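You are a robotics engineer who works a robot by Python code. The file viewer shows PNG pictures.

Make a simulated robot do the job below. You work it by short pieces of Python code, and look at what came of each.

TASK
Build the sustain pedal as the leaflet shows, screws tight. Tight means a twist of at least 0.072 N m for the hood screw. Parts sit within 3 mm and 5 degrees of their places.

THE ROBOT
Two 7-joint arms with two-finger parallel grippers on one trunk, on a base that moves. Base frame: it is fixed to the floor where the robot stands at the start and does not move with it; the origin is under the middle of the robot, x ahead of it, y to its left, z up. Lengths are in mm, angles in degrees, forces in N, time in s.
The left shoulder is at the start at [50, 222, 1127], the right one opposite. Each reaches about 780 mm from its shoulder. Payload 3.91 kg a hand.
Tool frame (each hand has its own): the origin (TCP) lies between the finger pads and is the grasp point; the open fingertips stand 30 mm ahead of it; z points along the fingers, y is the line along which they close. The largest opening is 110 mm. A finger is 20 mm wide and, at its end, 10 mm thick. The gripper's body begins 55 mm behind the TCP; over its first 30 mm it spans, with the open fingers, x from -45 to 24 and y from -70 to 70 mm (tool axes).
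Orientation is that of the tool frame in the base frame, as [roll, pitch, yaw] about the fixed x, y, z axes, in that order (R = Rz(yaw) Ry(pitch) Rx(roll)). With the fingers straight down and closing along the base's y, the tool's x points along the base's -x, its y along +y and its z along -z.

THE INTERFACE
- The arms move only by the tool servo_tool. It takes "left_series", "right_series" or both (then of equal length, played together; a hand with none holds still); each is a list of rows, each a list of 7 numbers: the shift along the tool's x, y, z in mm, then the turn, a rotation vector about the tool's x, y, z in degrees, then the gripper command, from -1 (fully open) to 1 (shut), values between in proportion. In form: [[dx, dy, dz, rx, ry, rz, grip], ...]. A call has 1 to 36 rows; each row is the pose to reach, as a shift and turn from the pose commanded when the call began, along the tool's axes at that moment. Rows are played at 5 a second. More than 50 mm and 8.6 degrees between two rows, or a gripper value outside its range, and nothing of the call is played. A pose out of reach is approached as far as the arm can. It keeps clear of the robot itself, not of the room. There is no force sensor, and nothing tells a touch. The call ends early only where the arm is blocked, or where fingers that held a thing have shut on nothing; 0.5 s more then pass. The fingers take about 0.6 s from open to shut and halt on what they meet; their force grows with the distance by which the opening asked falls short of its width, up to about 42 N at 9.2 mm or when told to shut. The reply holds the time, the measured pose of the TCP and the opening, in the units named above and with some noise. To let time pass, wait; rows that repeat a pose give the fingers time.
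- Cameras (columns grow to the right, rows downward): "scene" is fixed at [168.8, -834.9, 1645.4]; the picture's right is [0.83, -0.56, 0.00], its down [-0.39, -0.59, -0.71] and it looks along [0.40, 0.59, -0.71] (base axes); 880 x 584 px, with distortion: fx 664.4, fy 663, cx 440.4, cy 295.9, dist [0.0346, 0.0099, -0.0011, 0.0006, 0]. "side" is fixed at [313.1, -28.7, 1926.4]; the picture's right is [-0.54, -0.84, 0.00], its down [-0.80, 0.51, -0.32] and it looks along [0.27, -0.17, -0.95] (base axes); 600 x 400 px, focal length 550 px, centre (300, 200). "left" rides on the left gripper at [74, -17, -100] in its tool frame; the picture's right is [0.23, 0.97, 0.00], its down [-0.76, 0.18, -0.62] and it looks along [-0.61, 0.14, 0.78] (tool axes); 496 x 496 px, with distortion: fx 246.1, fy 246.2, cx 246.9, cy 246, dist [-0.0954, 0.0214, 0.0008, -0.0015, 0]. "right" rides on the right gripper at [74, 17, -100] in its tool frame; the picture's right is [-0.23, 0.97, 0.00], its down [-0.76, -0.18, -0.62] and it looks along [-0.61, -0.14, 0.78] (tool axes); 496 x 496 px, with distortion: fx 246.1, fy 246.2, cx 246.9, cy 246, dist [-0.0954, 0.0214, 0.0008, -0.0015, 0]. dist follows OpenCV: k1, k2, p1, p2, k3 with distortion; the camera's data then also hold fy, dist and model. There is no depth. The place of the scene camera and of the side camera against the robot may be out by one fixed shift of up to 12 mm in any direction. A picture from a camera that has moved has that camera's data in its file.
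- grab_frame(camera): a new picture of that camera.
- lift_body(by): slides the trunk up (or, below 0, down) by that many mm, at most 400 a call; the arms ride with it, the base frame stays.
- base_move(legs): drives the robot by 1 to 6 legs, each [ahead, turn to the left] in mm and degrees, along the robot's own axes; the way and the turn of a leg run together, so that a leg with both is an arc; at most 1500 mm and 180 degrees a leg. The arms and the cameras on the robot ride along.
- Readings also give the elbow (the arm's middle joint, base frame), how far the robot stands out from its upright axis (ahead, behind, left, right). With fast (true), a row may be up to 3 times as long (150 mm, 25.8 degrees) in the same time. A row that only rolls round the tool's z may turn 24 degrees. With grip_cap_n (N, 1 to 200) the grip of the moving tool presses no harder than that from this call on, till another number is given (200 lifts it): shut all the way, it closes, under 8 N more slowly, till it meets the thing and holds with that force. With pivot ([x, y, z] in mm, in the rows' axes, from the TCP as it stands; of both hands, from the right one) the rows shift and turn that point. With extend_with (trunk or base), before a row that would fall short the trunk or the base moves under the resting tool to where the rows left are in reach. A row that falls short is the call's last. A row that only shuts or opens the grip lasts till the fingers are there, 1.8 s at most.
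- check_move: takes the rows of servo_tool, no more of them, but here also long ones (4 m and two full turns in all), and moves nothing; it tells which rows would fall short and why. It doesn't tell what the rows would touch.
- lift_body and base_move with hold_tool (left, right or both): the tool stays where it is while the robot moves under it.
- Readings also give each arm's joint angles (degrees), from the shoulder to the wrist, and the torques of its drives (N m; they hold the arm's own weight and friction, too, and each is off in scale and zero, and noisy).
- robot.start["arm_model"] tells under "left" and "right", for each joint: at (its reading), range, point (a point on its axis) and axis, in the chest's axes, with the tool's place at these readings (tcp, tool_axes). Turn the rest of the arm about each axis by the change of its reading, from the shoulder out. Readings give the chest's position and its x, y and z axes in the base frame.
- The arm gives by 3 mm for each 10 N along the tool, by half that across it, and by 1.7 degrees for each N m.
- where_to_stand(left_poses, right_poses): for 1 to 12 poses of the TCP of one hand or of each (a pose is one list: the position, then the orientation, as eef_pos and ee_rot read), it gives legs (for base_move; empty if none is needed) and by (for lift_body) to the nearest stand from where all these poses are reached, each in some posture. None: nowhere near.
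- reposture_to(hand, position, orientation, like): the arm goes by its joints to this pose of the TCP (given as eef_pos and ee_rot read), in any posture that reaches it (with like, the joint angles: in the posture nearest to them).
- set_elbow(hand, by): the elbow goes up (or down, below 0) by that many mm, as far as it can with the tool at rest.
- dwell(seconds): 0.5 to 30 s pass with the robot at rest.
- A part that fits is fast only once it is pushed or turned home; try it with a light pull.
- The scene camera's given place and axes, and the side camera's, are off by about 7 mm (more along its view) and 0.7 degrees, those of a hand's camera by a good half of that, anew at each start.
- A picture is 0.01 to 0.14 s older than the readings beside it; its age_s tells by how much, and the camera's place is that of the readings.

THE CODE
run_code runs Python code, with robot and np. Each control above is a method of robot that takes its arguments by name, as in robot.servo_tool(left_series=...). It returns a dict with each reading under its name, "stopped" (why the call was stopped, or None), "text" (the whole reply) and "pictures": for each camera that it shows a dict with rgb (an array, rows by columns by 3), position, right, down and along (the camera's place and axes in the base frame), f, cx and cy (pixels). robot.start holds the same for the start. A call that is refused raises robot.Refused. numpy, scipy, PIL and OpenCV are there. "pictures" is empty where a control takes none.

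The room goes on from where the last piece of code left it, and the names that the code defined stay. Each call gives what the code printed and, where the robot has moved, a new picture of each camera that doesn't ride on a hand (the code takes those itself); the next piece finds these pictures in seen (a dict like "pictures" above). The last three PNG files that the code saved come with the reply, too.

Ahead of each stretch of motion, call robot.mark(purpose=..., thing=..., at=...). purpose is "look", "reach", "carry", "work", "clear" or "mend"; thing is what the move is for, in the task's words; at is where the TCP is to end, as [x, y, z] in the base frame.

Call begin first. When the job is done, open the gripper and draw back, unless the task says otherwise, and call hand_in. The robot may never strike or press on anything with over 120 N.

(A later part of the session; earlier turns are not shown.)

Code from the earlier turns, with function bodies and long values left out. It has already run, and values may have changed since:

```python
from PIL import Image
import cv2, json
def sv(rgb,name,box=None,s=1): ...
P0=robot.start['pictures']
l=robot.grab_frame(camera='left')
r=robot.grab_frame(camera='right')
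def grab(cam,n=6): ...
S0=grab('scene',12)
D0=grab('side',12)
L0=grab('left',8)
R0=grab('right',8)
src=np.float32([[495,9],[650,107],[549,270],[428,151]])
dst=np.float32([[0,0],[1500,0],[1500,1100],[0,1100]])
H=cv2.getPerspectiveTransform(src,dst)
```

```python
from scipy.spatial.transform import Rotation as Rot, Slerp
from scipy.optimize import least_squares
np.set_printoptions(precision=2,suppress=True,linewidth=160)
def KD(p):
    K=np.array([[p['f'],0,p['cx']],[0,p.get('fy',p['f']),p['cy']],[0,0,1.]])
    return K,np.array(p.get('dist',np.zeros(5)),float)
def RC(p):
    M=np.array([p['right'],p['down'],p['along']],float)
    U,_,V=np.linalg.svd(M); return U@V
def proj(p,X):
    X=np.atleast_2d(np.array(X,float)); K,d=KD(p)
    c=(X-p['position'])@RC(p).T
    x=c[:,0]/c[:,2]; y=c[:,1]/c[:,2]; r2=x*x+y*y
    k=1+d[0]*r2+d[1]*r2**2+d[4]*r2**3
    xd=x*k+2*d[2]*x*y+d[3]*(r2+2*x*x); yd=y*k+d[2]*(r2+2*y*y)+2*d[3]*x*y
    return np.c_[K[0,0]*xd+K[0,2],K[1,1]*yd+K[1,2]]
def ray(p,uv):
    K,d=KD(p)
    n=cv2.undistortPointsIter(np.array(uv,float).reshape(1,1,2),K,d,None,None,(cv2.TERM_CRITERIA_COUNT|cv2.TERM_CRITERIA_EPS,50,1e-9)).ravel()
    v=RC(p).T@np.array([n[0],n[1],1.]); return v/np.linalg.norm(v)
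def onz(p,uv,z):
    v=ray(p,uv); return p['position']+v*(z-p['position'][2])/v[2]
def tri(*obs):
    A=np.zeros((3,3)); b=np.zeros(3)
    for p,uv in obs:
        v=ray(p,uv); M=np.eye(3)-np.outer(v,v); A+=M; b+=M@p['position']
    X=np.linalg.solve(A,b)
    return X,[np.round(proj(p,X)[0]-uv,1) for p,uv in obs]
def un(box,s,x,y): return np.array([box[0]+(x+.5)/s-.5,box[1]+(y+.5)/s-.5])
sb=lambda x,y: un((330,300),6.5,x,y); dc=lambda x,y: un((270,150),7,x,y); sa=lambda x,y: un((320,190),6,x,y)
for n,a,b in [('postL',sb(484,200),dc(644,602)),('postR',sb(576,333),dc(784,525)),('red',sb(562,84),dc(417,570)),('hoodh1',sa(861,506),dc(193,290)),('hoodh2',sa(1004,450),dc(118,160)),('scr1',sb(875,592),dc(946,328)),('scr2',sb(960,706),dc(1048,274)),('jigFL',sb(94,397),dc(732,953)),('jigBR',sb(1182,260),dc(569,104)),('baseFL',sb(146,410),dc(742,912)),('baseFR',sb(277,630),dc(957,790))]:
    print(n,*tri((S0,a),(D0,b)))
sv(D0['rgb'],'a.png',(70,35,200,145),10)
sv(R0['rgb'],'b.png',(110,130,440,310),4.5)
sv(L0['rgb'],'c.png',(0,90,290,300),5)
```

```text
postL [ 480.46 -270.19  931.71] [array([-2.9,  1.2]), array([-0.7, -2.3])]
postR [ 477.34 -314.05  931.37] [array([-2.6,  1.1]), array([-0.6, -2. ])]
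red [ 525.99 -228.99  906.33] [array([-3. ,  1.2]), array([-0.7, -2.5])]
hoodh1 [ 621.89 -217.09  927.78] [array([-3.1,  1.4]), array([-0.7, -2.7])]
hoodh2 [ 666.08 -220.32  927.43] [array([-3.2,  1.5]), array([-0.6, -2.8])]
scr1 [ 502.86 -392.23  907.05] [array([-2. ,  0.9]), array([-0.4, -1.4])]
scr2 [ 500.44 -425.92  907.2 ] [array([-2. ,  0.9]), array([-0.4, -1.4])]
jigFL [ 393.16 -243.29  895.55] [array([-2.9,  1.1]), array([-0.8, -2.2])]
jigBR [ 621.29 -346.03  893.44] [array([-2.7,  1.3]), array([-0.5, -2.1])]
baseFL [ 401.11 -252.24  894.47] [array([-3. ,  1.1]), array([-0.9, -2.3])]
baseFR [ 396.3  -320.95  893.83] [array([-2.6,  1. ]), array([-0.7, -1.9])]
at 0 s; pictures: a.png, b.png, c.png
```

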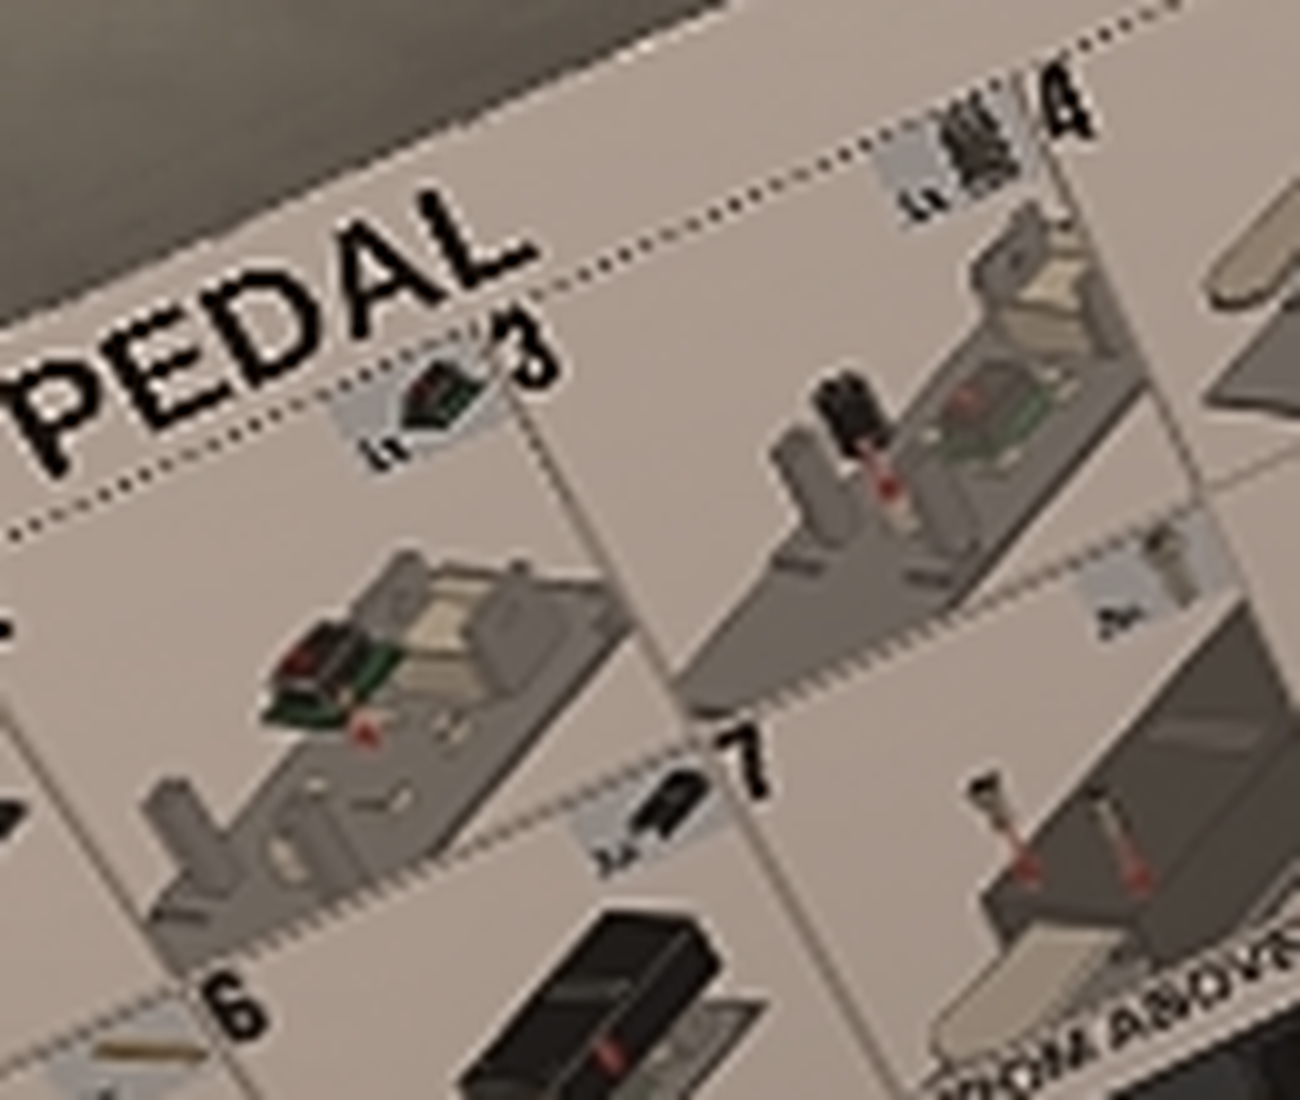

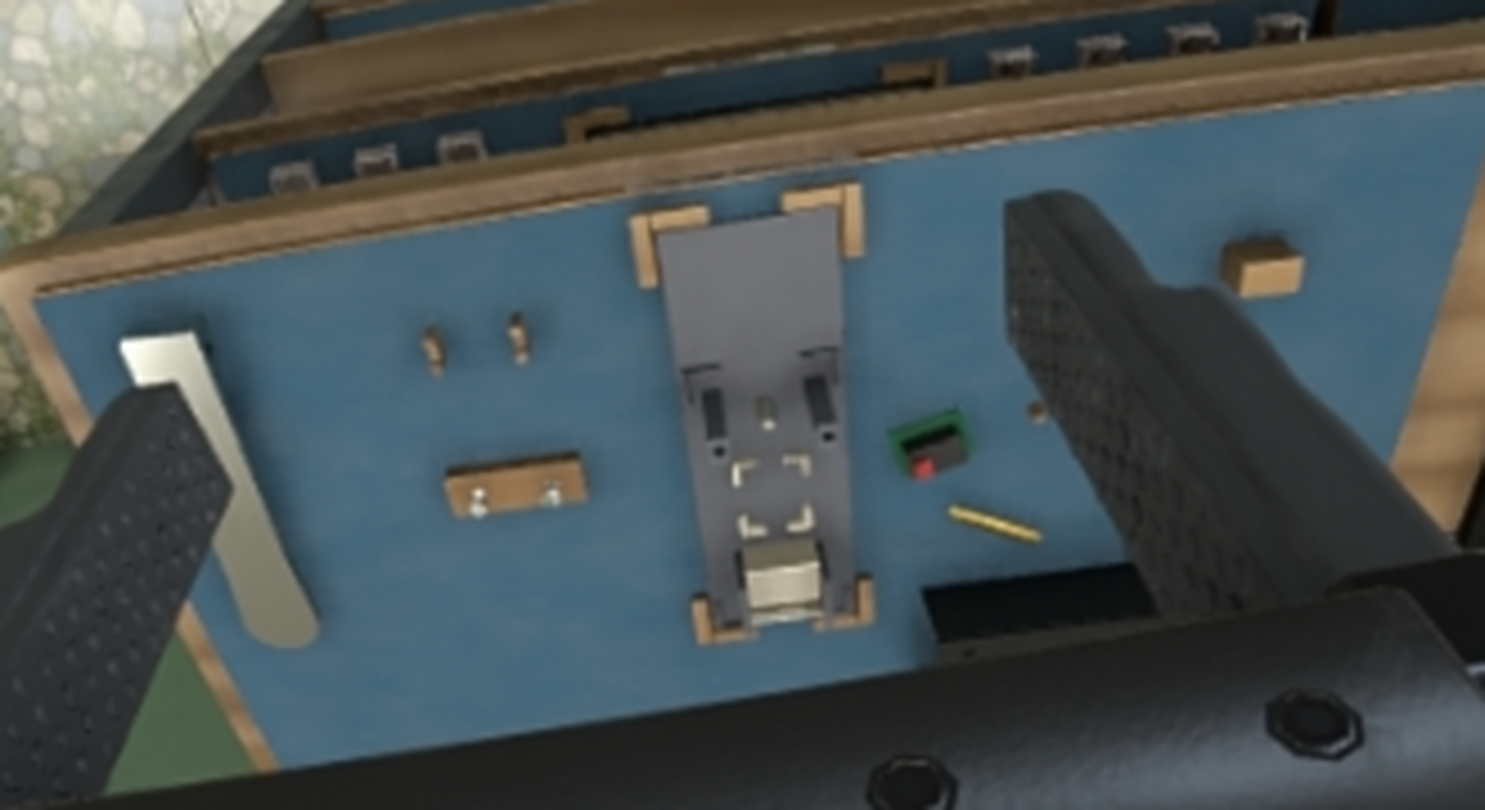

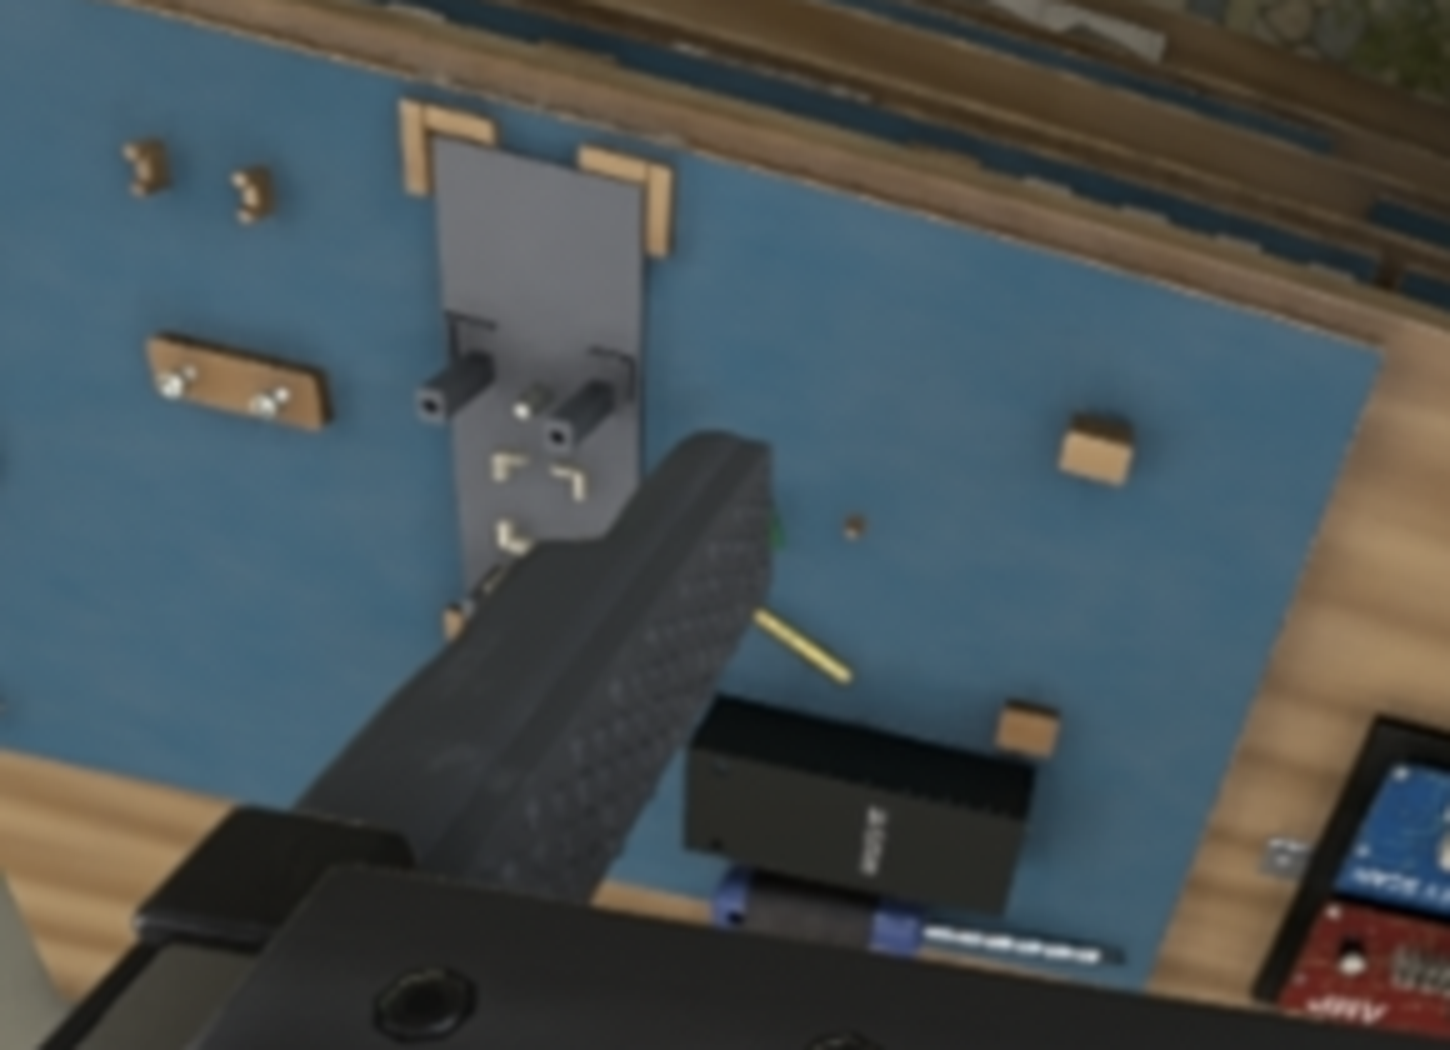

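```python
rb=lambda x,y: un((110,130),4.5,x,y); lc=lambda x,y: un((0,90),5,x,y)
sl=lambda x,y: un((430,400),5,x,y); dl=lambda x,y: un((400,60),7,x,y)
V={'S0':('scene',S0),'D0':('side',D0),'L0':('left',L0),'R0':('right',R0)}
OBS={
'postL':{'S0':sb(484,200),'D0':dc(644,602),'R0':rb(828,436),'L0':lc(557,437)},
'postR':{'S0':sb(576,333),'D0':dc(784,525),'R0':rb(719,451),'L0':lc(431,405)},
'peg':{'S0':sb(553,321),'D0':dc(694,568),'R0':rb(768,423),'L0':lc(522,410)},
'red0':{'S0':sb(562,84),'D0':dc(417,570),'R0':rb(924,469)},
'hoodh1':{'S0':sa(861,506),'D0':dc(193,290),'R0':rb(968,653),'L0':lc(720,768)},
'hoodh2':{'S0':sa(1004,450),'D0':dc(118,160),'L0':lc(715,845)},
'scr1':{'S0':sb(875,592),'D0':dc(946,328),'R0':rb(553,497),'L0':lc(263,405)},
'scr2':{'S0':sb(960,706),'D0':dc(1048,274),'R0':rb(478,508),'L0':lc(171,386)},
'jigFL':{'S0':sb(94,397),'D0':dc(732,953),'R0':rb(861,184),'L0':lc(673,167)},
'jigFR':{'S0':sb(262,674),'D0':dc(1003,795),'R0':rb(630,217),'L0':lc(400,100)},
'jigBR':{'S0':sb(1182,260),'D0':dc(569,104),'R0':rb(697,644)},
'jigBL':{'S0':sb(979,26),'D0':dc(302,245),'R0':rb(874,625)},
'matFR':{'S0':np.array([461.5,566.5]),'D0':dl(848,1025),'R0':rb(35,298)},
'matBR':{'S0':sl(1322,184),'D0':dl(163,63)},
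'peg0':{'S0':sa(443,655),'D0':dc(266,713),'L0':lc(853,528),'R0':rb(1038,412)},
'levA':{'S0':sl(71,508),'D0':dl(622,1068),'R0':rb(194,334)},
'levB':{'S0':sl(133,624),'D0':dl(723,1017),'R0':rb(121,341)},
}
def corr(p,c):
    q=dict(p); R=RC(p)
    q['position']=p['position']+R.T@c[:3]
    R2=(R.T@Rot.from_rotvec(np.radians(c[3:6])).as_matrix()).T
    q['right'],q['down'],q['along']=R2
    return q
CAMS=['scene','side','left','right']
CC={c:np.zeros(6) for c in CAMS}
def ba0():
    names=list(OBS); X0=[tri(*[(V[v][1],uv) for v,uv in OBS[n].items()])[0] for n in names]
    def f(x):
        cc={c:x[6*i:6*i+6] for i,c in enumerate(CAMS)}; X=x[24:].reshape(-1,3)
        cams={v:corr(p,cc[c]) for v,(c,p) in V.items()}
        r=[]
        for n,Xi in zip(names,X):
            for v,uv in OBS[n].items(): r+=list((proj(cams[v],Xi)[0]-uv)/0.35)
        for c in CAMS:
            s=[7,7,8,.45,.45,.45] if c in('scene','side') else [2,2,3,.25,.25,.25]
            r+=list(cc[c]/s)
        return np.array(r)
    s=least_squares(f,np.r_[np.zeros(24),np.ravel(X0)],loss='soft_l1')
    return {c:s.x[6*i:6*i+6] for i,c in enumerate(CAMS)},dict(zip(names,s.x[24:].reshape(-1,3))),s
CC,PT,s=ba0()
print(CC, np.sqrt(np.mean(s.fun**2)))
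for n in PT: print(n,PT[n])
Sc,Dc,Lc,Rc=[corr(V[v][1],CC[V[v][0]]) for v in ('S0','D0','L0','R0')]
print('spring top',tri((Sc,sl(1188,112)),(Dc,dl(168,133))))
print('table FR',tri((Dc,dl(910,1035)),(Rc,rb(-5,268))))
print('drv tip',tri((Sc,sa(815,100)),(Dc,np.array([185.7,199.5])),(Lc,lc(1125,959))))
print('drv hole',tri((Sc,sa(1158,391)),(Dc,dc(3,25)),(Lc,lc(733,917))))
print('pin',tri((Sc,sa(675,686)),(Dc,dc(302,498)),(Rc,rb(950,511))),tri((Sc,sa(675,553)),(Dc,dc(119,502)),(Rc,rb(1040,538)),(Lc,lc(850,679))))
print('leaflet',tri((Sc,[650,107]),(Dc,[221,0.5])),tri((Sc,[549,270]),(Dc,[270,135])),tri((Sc,[428,151]),(Dc,[83,228])))
sv(R0['rgb'],'a.png',(100,0,496,220),3.5)
sv(S0['rgb'],'b.png',(0,200,520,584),2.6)
```

```text
{'scene': array([-1.56,  1.23, -7.5 , -0.48, -0.34, -0.51]), 'side': array([ 5.79, -0.02, -2.79,  0.1 ,  0.17,  0.32]), 'left': array([-0.66, -0.36, -0.75,  0.08, -0.04,  0.1 ]), 'right': array([ 1.82,  0.21,  1.58, -0.03,  0.1 , -0.02])} 0.5997057058214471
postL [ 472.59 -277.15  930.37]
postR [ 469.53 -321.11  930.41]
peg [ 476.16 -299.67  908.54]
red0 [ 518.   -235.7   904.66]
hoodh1 [ 613.43 -224.14  927.97]
hoodh2 [ 657.39 -227.42  928.29]
scr1 [ 494.57 -399.4   907.03]
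scr2 [ 492.6  -433.22  907.57]
jigFL [ 385.62 -249.    891.  ]
jigFR [ 379.75 -337.78  893.4 ]
jigBR [ 612.8  -353.44  894.44]
jigBL [ 619.29 -264.54  892.43]
matFR [ 358.33 -589.49  887.5 ]
matBR [ 715.93 -615.52  887.  ]
peg0 [ 509.07 -180.86  891.73]
levA [ 381.18 -519.47  905.47]
levB [ 377.3  -551.72  905.43]
spring top (array([ 686.23, -588.64,  911.19]), [array([ 0., -0.]), array([0., 0.])])
table FR (array([ 346.28, -611.17,  870.43]), [array([-0.3,  0. ]), array([-0.3, -0. ])])
drv tip (array([729.81, -33.83, 889.2 ]), [array([0.3, 0. ]), array([0. , 0.5]), array([-0.1,  0.2])])
drv hole (array([ 712.9 , -223.8 ,  919.06]), [array([0. , 0.1]), array([0.2, 0. ]), array([0.2, 0.2])])
pin (array([ 555.63, -222.74,  891.34]), [array([-0.1, -0.1]), array([-0.1,  0.1]), array([-0.2,  0. ])]) (array([ 583.16, -179.48,  890.29]), [array([-0.3,  0. ]), array([-0. , -0.2]), array([-0.1, -0. ]), array([0.1, 0.1])])
leaflet (array([ 915.29, -262.24, 1140.99]), [array([-0.6,  0.4]), array([-0.1, -0.6])]) (array([ 767.67, -254.14,  878.63]), [array([-1.6,  0.8]), array([-0.3, -1.4])]) (array([795.61, 166.39, 875.2 ]), [array([-0.4,  0.2]), array([-0.1, -0.5])])
at 0 s; pictures: a.png, b.png
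```

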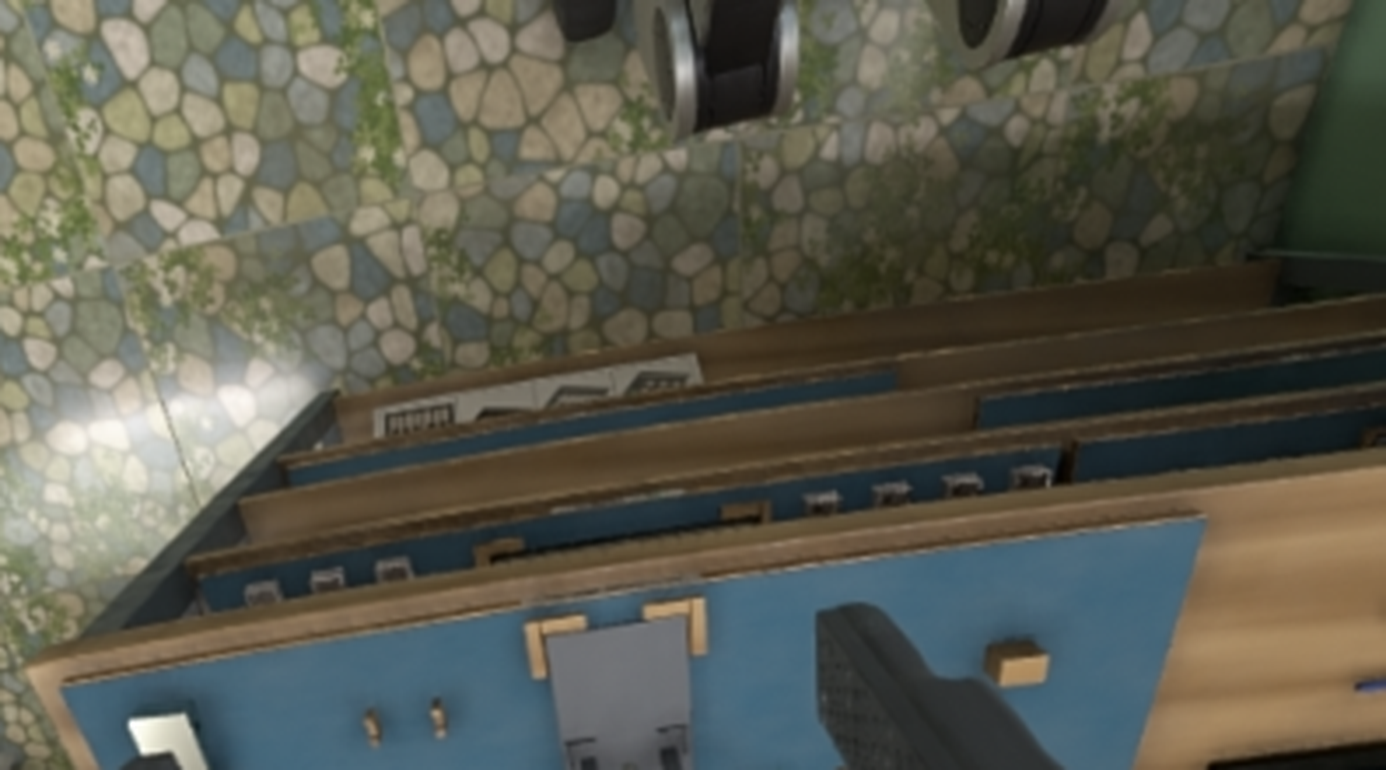

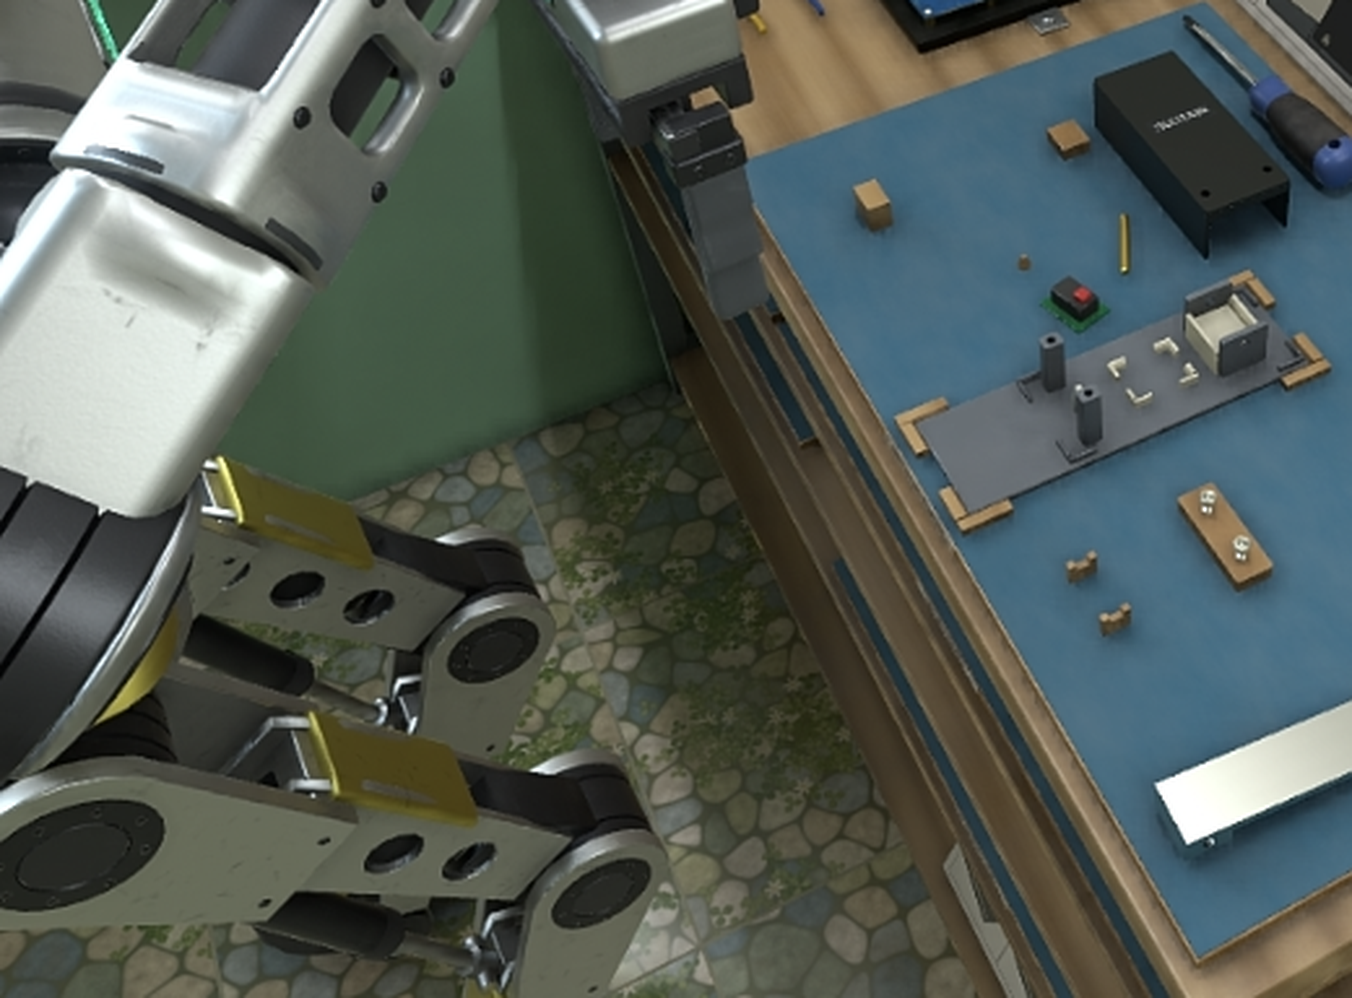

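```python
AM=robot.start['arm_model']
def Rz(a): return Rot.from_euler('z',a,degrees=True).as_matrix()
def Rx(a): return Rot.from_euler('x',a,degrees=True).as_matrix()
def Ry(a): return Rot.from_euler('y',a,degrees=True).as_matrix()
DOWN=np.diag([-1.,1,-1])
def Rd(yaw): return Rz(yaw)@DOWN
def eul(R): return Rot.from_matrix(R).as_euler('xyz',degrees=True)
def mat(e): return Rot.from_euler('xyz',e,degrees=True).as_matrix()
def pose(p,R): return [float(a) for a in list(p)+list(eul(R))]
def fk(h,q):
    m=AM[h]; R=np.eye(3); t=np.zeros(3); pts=[]
    for i in range(7):
        a=np.array(m['axis'][i]); a/=np.linalg.norm(a); p=np.array(m['point'][i]); pts.append(R@p+t)
        Ri=Rot.from_rotvec(a*np.radians(q[i]-m['at'][i])).as_matrix()
        t=R@(p-Ri@p)+t; R=R@Ri
    return R@np.array(m['tcp'])+t, R@np.array(m['tool_axes']).T, np.array(pts)
def ik(h,p,R,q0,chest,hd):
    C=Rz(hd); pc=C.T@(np.array(p)-chest); Rc_=C.T@R; rg=np.array(AM[h]['range']); q0=np.clip(np.array(q0,float),rg[:,0]+.1,rg[:,1]-.1)
    def f(q):
        a,b,_=fk(h,q); return np.r_[a-pc,200*Rot.from_matrix(b@Rc_.T).as_rotvec(),0.01*(q-q0)]
    s=least_squares(f,q0,bounds=(rg[:,0],rg[:,1])); return s.x,np.linalg.norm(s.fun[:6]),C@fk(h,s.x)[2][3]+chest
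for L,R_ in [([pose([716,-170,925],Rd(86))],[pose([686,-589,930],Rd(0)),pose([470,-320,1110],Rd(0))]),
             ([pose([700,-170,925],Ry(-15)@Rd(86))],[pose([686,-589,930],Ry(-15)@Rd(0)),pose([470,-320,1110],Rd(0))])]:
    try: print(robot.where_to_stand(left_poses=L,right_poses=R_)['text'])
    except Exception as e: print(e)
print('knee',tri((Sc,un((0,200),2.6,600,873)),(Rc,un((100,0),3.5,664,55))))
print([robot.grab_frame(camera='right')['pictures']['right']['position'] for _ in range(4)])
print(robot.grab_frame(camera='right')['text'])
```

```text
legs: None
by: None
legs: None
by: None
knee (array([ 141.22, -174.81,  474.27]), [array([-2.6,  0.8]), array([-0.1,  2.2])])
[array([ 208.1, -305.4, 1301.2]), array([ 208.1, -305.4, 1301.2]), array([ 208.1, -305.4, 1301.2]), array([ 208.1, -305.4, 1301.2])]
taken
at 0 s; pictures: scene, side
```

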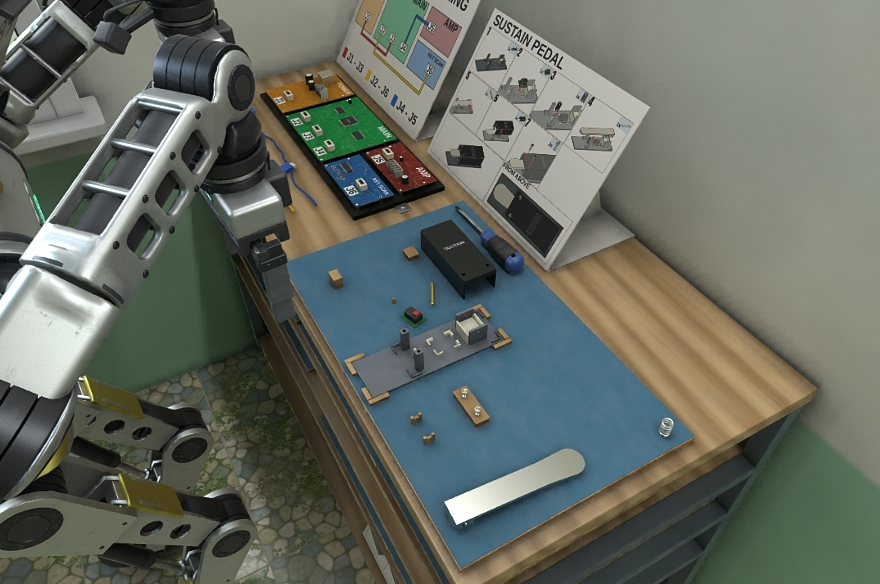

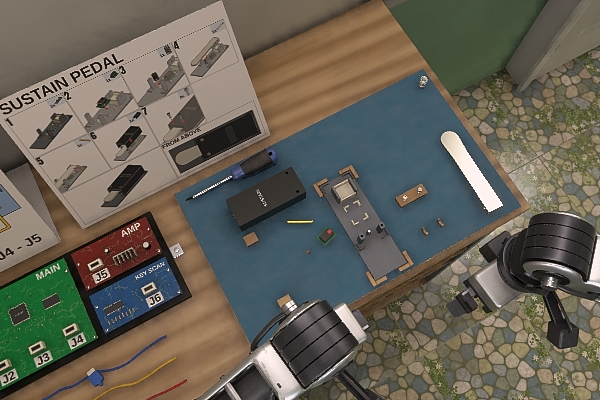

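```python
def endpos(legs,x=0,y=0,h=0):
    for a,t in legs:
        if abs(t)<1e-6: x+=a*np.cos(np.radians(h)); y+=a*np.sin(np.radians(h))
        else:
            r=a/np.radians(t); x+=r*(np.sin(np.radians(h+t))-np.sin(np.radians(h))); y+=-r*(np.cos(np.radians(h+t))-np.cos(np.radians(h))); h+=t
    return np.array([x,y,h])
def wts(**k):
    try:
        r=robot.where_to_stand(**k); print(r['text'].replace('\n',' '), endpos(r['legs']) if r['legs'] is not None else '')
    except Exception as e: print(e)
wts(right_poses=[pose([686,-589,930],Rd(0))])
wts(right_poses=[pose([680,-589,930],Ry(-20)@Rd(0))])
wts(left_poses=[pose([716,-170,925],Rd(86))])
wts(right_poses=[pose([716,-170,925],Rd(86))])
wts(left_poses=[pose([600,-170,925],Rd(0))],right_poses=[pose([600,-589,930],Rd(0))])
wts(left_poses=[pose([640,-170,925],Rd(0))],right_poses=[pose([620,-589,930],Rd(0))])
wts(left_poses=[pose([670,-170,925],Rd(0))],right_poses=[pose([640,-589,930],Rd(0))])
for x in (620,660,700,740,780): wts(left_poses=[pose([x,222,935],Rd(0))],right_poses=[pose([x,-222,935],Rd(0))])
```

```text
legs: [[0.0, -90.0], [450.0, 0.0], [0.0, 150.0]] by: 0.0 [   0. -450.   60.]
legs: [[0.0, -90.0], [300.0, 0.0], [0.0, 120.0]] by: 0.0 [   0. -300.   30.]
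legs: [[0.0, -45.0], [106.1, 0.0], [0.0, -15.0]] by: 0.0 [ 75.02 -75.02 -60.  ]
legs: [[75.0, 0.0], [0.0, 30.0]] by: 0.0 [75.  0. 30.]
legs: [[0.0, -90.0], [375.0, 0.0], [0.0, 90.0]] by: 0.0 [   0. -375.    0.]
legs: None by: None 
legs: None by: None 
legs: [[75.0, 0.0]] by: 0.0 [75.  0.  0.]
legs: [[75.0, 0.0]] by: 0.0 [75.  0.  0.]
legs: None by: None 
legs: None by: None 
legs: None by: None
at 0 s; pictures: scene, side
```

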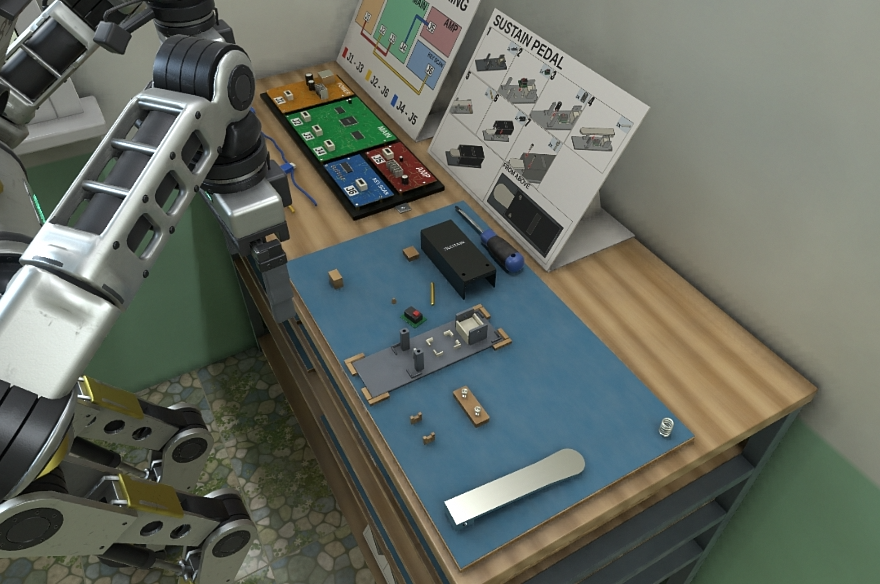

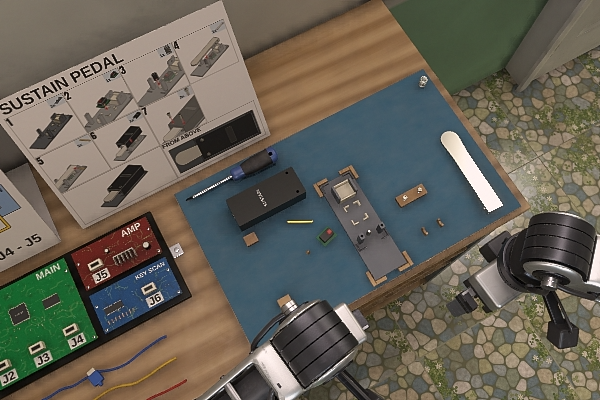

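```python
J=Rz(-4.0)
c=J@np.array([70,-225,0]); hd=21
print(c)
for cz in (1127,1200):
    chest=np.array([c[0],c[1],cz]); q=np.array(AM['right']['at'])
    for n,p,y in [('sw',[518,-230,925],-78),('swp',[520,-303,928],-184),('spr',[686,-589,930],-150),('sprp',[476,-300,935],-94),('lev',[450,-540,925],-3),('levup',[450,-540,1000],-3),('mid',[490,-420,1000],-90),('levp',[510,-302,945],-184),('pin',[556,-222,920],-122),('pinp',[572,-380,945],-94),('hood',[640,-172,935],-94),('hoodup',[640,-172,1000],-94),('hoodp',[530,-303,1000],-184),('scr',[493,-433,935],-184),('scrp',[472,-277,980],-184)]:
        q,e,el=ik('right',p,Rd(y),q,chest,hd); print(cz,n,q.round(0),round(e,1),el.round(0))
```

```text
[  54.13 -229.33    0.  ]
1127 sw [-59. 147.  47. 105. -69.  61. -24.] 0.0 [ 447. -477. 1247.]
1127 swp [-43. 147.  24. 112. -58.  49.  69.] 0.0 [ 410. -497. 1301.]
1127 spr [-58. 122.  27.  57. -56.  72. -25.] 0.0 [ 409. -597. 1199.]
1127 sprp [-47. 135.  37. 122. -73.  60.  -6.] 0.0 [ 413. -545. 1265.]
1127 lev [   8.  128.  -38.  127.  -69.   48. -143.] 0.0 [ 258. -648. 1302.]
1127 levup [  18.  135.  -35.  126.  -58.   60. -150.] 0.0 [ 215. -641. 1323.]
1127 mid [-11. 147.  -6. 123. -42.  49. -52.] 0.0 [ 301. -548. 1367.]
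1127 levp [-39. 147.  24. 115. -57.  50.  69.] 0.0 [ 399. -501. 1312.]
1127 pin [-66. 147.  53.  95. -71.  66.  15.] 0.8 [ 459. -471. 1221.]
1127 pinp [-57. 120.  49. 104. -77.  75. -29.] 0.0 [ 402. -603. 1203.]
1127 hood [-66. 147.  54.  85. -68.  61. -23.] 55.7 [ 459. -471. 1221.]
1127 hoodup [-66. 147.  64.  80. -69.  73. -24.] 45.5 [ 458. -470. 1225.]
1127 hoodp [-46. 134.  45. 109. -65.  73.  71.] 0.0 [ 407. -552. 1268.]
1127 scr [-41. 100.  37. 123. -86.  82.  64.] 0.0 [ 335. -671. 1164.]
1127 scrp [-51. 133.  52. 120. -70.  72.  87.] 0.0 [ 417. -548. 1254.]
1200 sw [-66. 147.  42. 106. -77.  51. -21.] 13.8 [ 459. -473. 1291.]
1200 swp [-56. 147.  25. 110. -70.  42.  76.] 0.0 [ 442. -485. 1328.]
1200 spr [-66. 131.   8.  54. -31.  57. -35.] 0.1 [ 437. -558. 1263.]
1200 sprp [-52. 147.  25. 120. -77.  41.  -3.] 0.0 [ 434. -487. 1341.]
1200 lev [ -14.  127.  -34.  125.  -78.   31. -135.] 0.0 [ 323. -628. 1359.]
1200 levup [   3.  133.  -37.  127.  -64.   43. -147.] 0.0 [ 267. -627. 1395.]
1200 mid [-24. 147.  -7. 124. -50.  35. -47.] 0.0 [ 351. -529. 1418.]
1200 levp [-52. 147.  24. 113. -69.  43.  77.] 0.0 [ 433. -488. 1342.]
1200 pin [-66. 147.  41. 100. -73.  48.  16.] 28.5 [ 459. -474. 1291.]
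1200 pinp [-59. 126.  34. 102. -76.  58. -29.] 0.0 [ 420. -577. 1282.]
1200 hood [-66. 147.  44.  90. -68.  46. -22.] 78.5 [ 459. -473. 1291.]
1200 hoodup [-66. 147.  53.  85. -68.  59. -23.] 57.6 [ 459. -471. 1294.]
1200 hoodp [-44. 147.  24. 110. -58.  49.  67.] 0.0 [ 413. -496. 1370.]
1200 scr [-36. 133.  -2. 121. -74.  37.  63.] 0.0 [ 385. -573. 1353.]
1200 scrp [-48. 147.  31. 120. -70.  48.  86.] 0.0 [ 423. -490. 1358.]
at 0 s; pictures: none, as the robot has not moved
```

```python
def ikc(h,p,R,q0,chest,hd):
    C=Rz(hd); pc=C.T@(np.array(p)-chest); Rc_=C.T@R; rg=np.array(AM[h]['range']); q0=np.clip(np.array(q0,float),rg[:,0]+.1,rg[:,1]-.1)
    mid=rg.mean(1); hw=(rg[:,1]-rg[:,0])/2
    def f(q):
        a,b,_=fk(h,q); return np.r_[a-pc,200*Rot.from_matrix(b@Rc_.T).as_rotvec(),(2*((q-mid)/hw)**3)[:6]]
    s=least_squares(f,q0,bounds=(rg[:,0],rg[:,1])); return s.x,np.linalg.norm(s.fun[:6]),C@fk(h,s.x)[2][3]+chest
KP=[('sw',[518,-230,925],-78),('swp',[520,-303,928],-184),('spr',[686,-589,930],-150),('sprp',[476,-300,935],-94),('lev',[450,-540,925],-3),('levup',[450,-540,1000],-3),('mid',[490,-420,1000],-90),('levp',[510,-302,945],-184),('pin',[556,-222,920],-122),('pinp',[572,-380,945],-94),('hood',[640,-172,935],-94),('hoodup',[640,-172,1000],-94),('hoodp',[530,-303,1000],-184),('scr',[493,-433,935],-184),('scrp',[472,-277,980],-184)]
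for cz in (1127,1200):
    chest=np.array([c[0],c[1],cz]); q=np.array([100,20,-100,100,-70,80,-20.])
    for n,p,y in KP:
        q,e,el=ikc('right',p,Rd(y),q,chest,hd); print(cz,n,q.round(0),round(e,1),el.round(0))
```

```text
1127 sw [  97.   43. -101.  105.  -87.   82.  -19.] 0.0 [ 463. -511. 1152.]
1127 swp [ 96.  57. -99. 112. -89.  85.  80.] 0.0 [ 433. -577. 1142.]
1127 spr [ 90.  68. -92.  57. -89.  88. -20.] 0.0 [ 399. -622. 1127.]
1127 sprp [ 97.  58. -99. 122. -88.  86.  -2.] 0.0 [ 428. -584. 1146.]
1127 lev [  33.  115.  -50.  127.  -81.   66. -137.] 0.0 [ 234. -695. 1227.]
1127 levup [  38.  119.  -40.  126.  -70.   78. -141.] 0.0 [ 210. -692. 1243.]
1127 mid [-14. 117.  14. 123. -68.  75. -33.] 0.0 [ 323. -646. 1257.]
1127 levp [-49. 135.  40. 115. -70.  63.  77.] 0.0 [ 416. -546. 1258.]
1127 pin [-66. 147.  53.  95. -71.  66.  15.] 0.8 [ 459. -471. 1221.]
1127 pinp [-44. 128.  29. 104. -67.  64. -33.] 0.0 [ 399. -579. 1252.]
1127 hood [-66. 147.  54.  85. -68.  61. -23.] 55.7 [ 459. -471. 1221.]
1127 hoodup [-66. 147.  64.  80. -69.  73. -24.] 45.5 [ 458. -470. 1225.]
1127 hoodp [-44. 134.  43. 109. -64.  72.  71.] 0.0 [ 405. -550. 1272.]
1127 scr [-21. 114.   9. 123. -78.  67.  62.] 0.0 [ 336. -649. 1234.]
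1127 scrp [-46. 136.  47. 120. -67.  68.  85.] 0.0 [ 411. -540. 1272.]
1200 sw [ 85.  42. -99. 103. -97.  78. -19.] 0.0 [ 464. -507. 1175.]
1200 swp [ 82.  56. -96. 110. -99.  80.  80.] 0.0 [ 434. -573. 1171.]
1200 spr [ 77.  66. -87.  54. -89.  80. -21.] 0.0 [ 403. -615. 1170.]
1200 sprp [  82.   58.  -96.  120. -100.   81.   -1.] 0.0 [ 430. -581. 1174.]
1200 lev [  18.  109.  -50.  125.  -92.   55. -132.] 0.0 [ 270. -691. 1283.]
1200 levup [  33.  115.  -50.  127.  -81.   67. -137.] 0.0 [ 233. -695. 1301.]
1200 mid [ 81.  82. -82. 124. -92.  90. -27.] 0.0 [ 343. -669. 1192.]
1200 levp [ 85.  57. -96. 113. -97.  81.  82.] 0.0 [ 433. -576. 1181.]
1200 pin [ 84.  39. -99.  93. -95.  78.  18.] 0.0 [ 469. -490. 1172.]
1200 pinp [ 82.  65. -92. 102. -95.  82. -27.] 0.0 [ 406. -612. 1178.]
1200 hood [ 86.  22. -98.  60. -89.  80. -27.] 0.0 [ 477. -405. 1175.]
1200 hoodup [  94.   23. -100.   62.  -83.   84.  -26.] 0.0 [ 478. -410. 1217.]
1200 hoodp [ 96.  56. -99. 110. -89.  85.  79.] 0.0 [ 435. -574. 1215.]
1200 scr [  62.   82.  -75.  121. -100.   81.   65.] 0.0 [ 338. -671. 1175.]
1200 scrp [ 93.  53. -99. 120. -92.  83.  92.] 0.0 [ 442. -562. 1206.]
at 0 s; pictures: none, as the robot has not moved
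```

```python
c=J@np.array([70,-280,0]); a=np.degrees(np.arctan2(-c[1],-c[0])); d=np.hypot(c[0],c[1]); print(c,a,d)
print('left wall',onz(Lc,[376,142],0),onz(Lc,[440,20],0))
robot.mark(purpose='reach',thing='switch',at=[float(v) for v in c+Rz(11)@np.array([282,-323,1202])])
r=robot.base_move(legs=[[0,float(a)],[-float(d),0],[0,float(11-a)]])
print(r['text']); LAST=r
```

```text
[  50.3 -284.2    0. ] 100.03624346792648 288.61739379323626
left wall [442.84 670.     0.  ] [-92.72 682.01   0.  ]
t: 9.9
left_eef_pos: [388.4, -275.9, 1231.1]
left_ee_rot: [-179.9, 0.0, -167.8]
left_width: 110.1
left_joint angles: [121.9, -2.8, -69.9, 71.0, 117.0, -115.2, 85.7]
left_joint torques: [14.69, 2.53, 3.79, -1.41, -0.08, 0.01, 0.01]
left_elbow: [297.9, -36.5, 1291.8]
right_eef_pos: [390.5, -539.9, 1202.2]
right_ee_rot: [179.8, 0.0, -167.6]
right_width: 110.0
right_joint angles: [2.9, 120.2, 34.4, 110.8, -46.0, 108.4, -143.0]
right_joint torques: [3.23, 7.85, 3.25, -4.32, 0.07, 0.02, -0.03]
right_elbow: [205.4, -736.6, 1286.7]
trunk travel left (down, up): [-369.0, 113.0]
robot x, y, heading: [46.6, -284.4, 12.4]
stands out: [380.0, 293.0, 293.0, 547.0]
chest position: [46.5, -283.4, 1128.5]
chest axes: [[0.9773, 0.2119, -0.0001], [-0.2119, 0.9773, -0.0001], [0.0, 0.0001, 1.0]]
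at 10 s; pictures: scene, side
```

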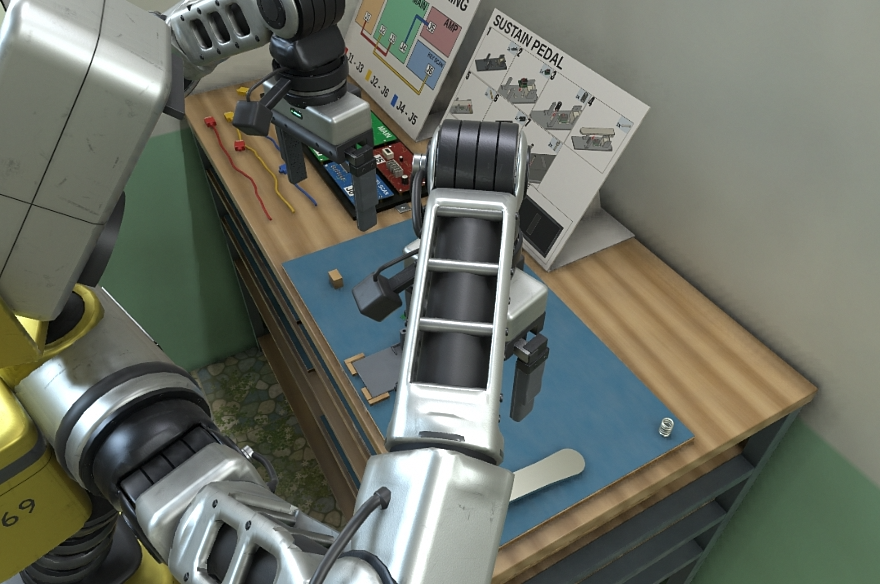

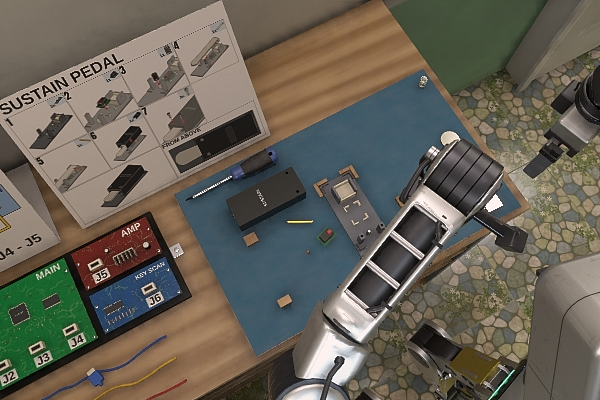

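```python
RD={}
def shot(name,cam,n=8):
    p=grab(cam,n); V[name]=(cam,p); RD[name]={k:v for k,v in LAST.items() if k!='pictures'}; return p
RD['L0']=RD['R0']={k:v for k,v in robot.start.items() if k!='pictures'}
L1=shot('L1','left'); R1=shot('R1','right')
def handeye(name):
    h,p=V[name]; r=RD[name]; R=mat(r[h+'_ee_rot']); t=np.array(r[h+'_eef_pos'])
    return R.T@(p['position']-t), R.T@RC(p).T
for n in ('L0','L1','R0','R1'):
    t,R=handeye(n); print(n,t,Rot.from_matrix(R).as_rotvec(degrees=True))
def cam(name): return corr(V[name][1],CC[V[name][0]])
def show(name,fn,box=None,s=2,pts=None,lines=None,gain=1.,gamma=1.,c=None):
    p=V[name][1]; c=c or cam(name); rgb=p['rgb']
    if box is None: box=(0,0,rgb.shape[1],rgb.shape[0])
    rgb=np.clip(255*(rgb/255.*gain)**gamma,0,255).astype(np.uint8)
    im=Image.fromarray(rgb).crop(box); im=np.array(im.resize((int(im.width*s),int(im.height*s)),Image.BICUBIC))
    T=lambda X:((proj(c,X)-box[:2]+.5)*s-.5)
    if pts is not None:
        for u in T(pts): cv2.circle(im,(int(round(u[0]*16)),int(round(u[1]*16))),2*16,(255,0,255),-1,cv2.LINE_AA,4)
    for l in (lines or []):
        l=np.array(l,float); l=np.vstack([np.linspace(a,b,6) for a,b in zip(l[:-1],l[1:])])
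        cv2.polylines(im,[np.round(T(l)*16).astype(np.int32)],False,(255,60,255),1,cv2.LINE_AA,4)
    Image.fromarray(im).save(fn)
    return lambda x,y: un(box,s,x,y)
show('L1','a.png',(0,100,496,330),3,pts=list(PT.values()))
show('R1','b.png',(0,100,496,330),3,pts=list(PT.values()))
S1=shot('S1','scene'); show('S1','c.png',(220,60,570,440),3.5)
```

```text
L0 [ 74.33 -16.5  -98.93] [-32.53 -25.77  73.75]
L1 [ 74.73 -17.88 -99.27] [-32.51 -25.69  73.78]
R0 [ 73.57  17.9  -98.97] [-27.32 -34.71  98.67]
R1 [  74.16   16.96 -100.04] [-27.26 -34.66  98.74]
at 10 s; pictures: a.png, b.png, c.png
```

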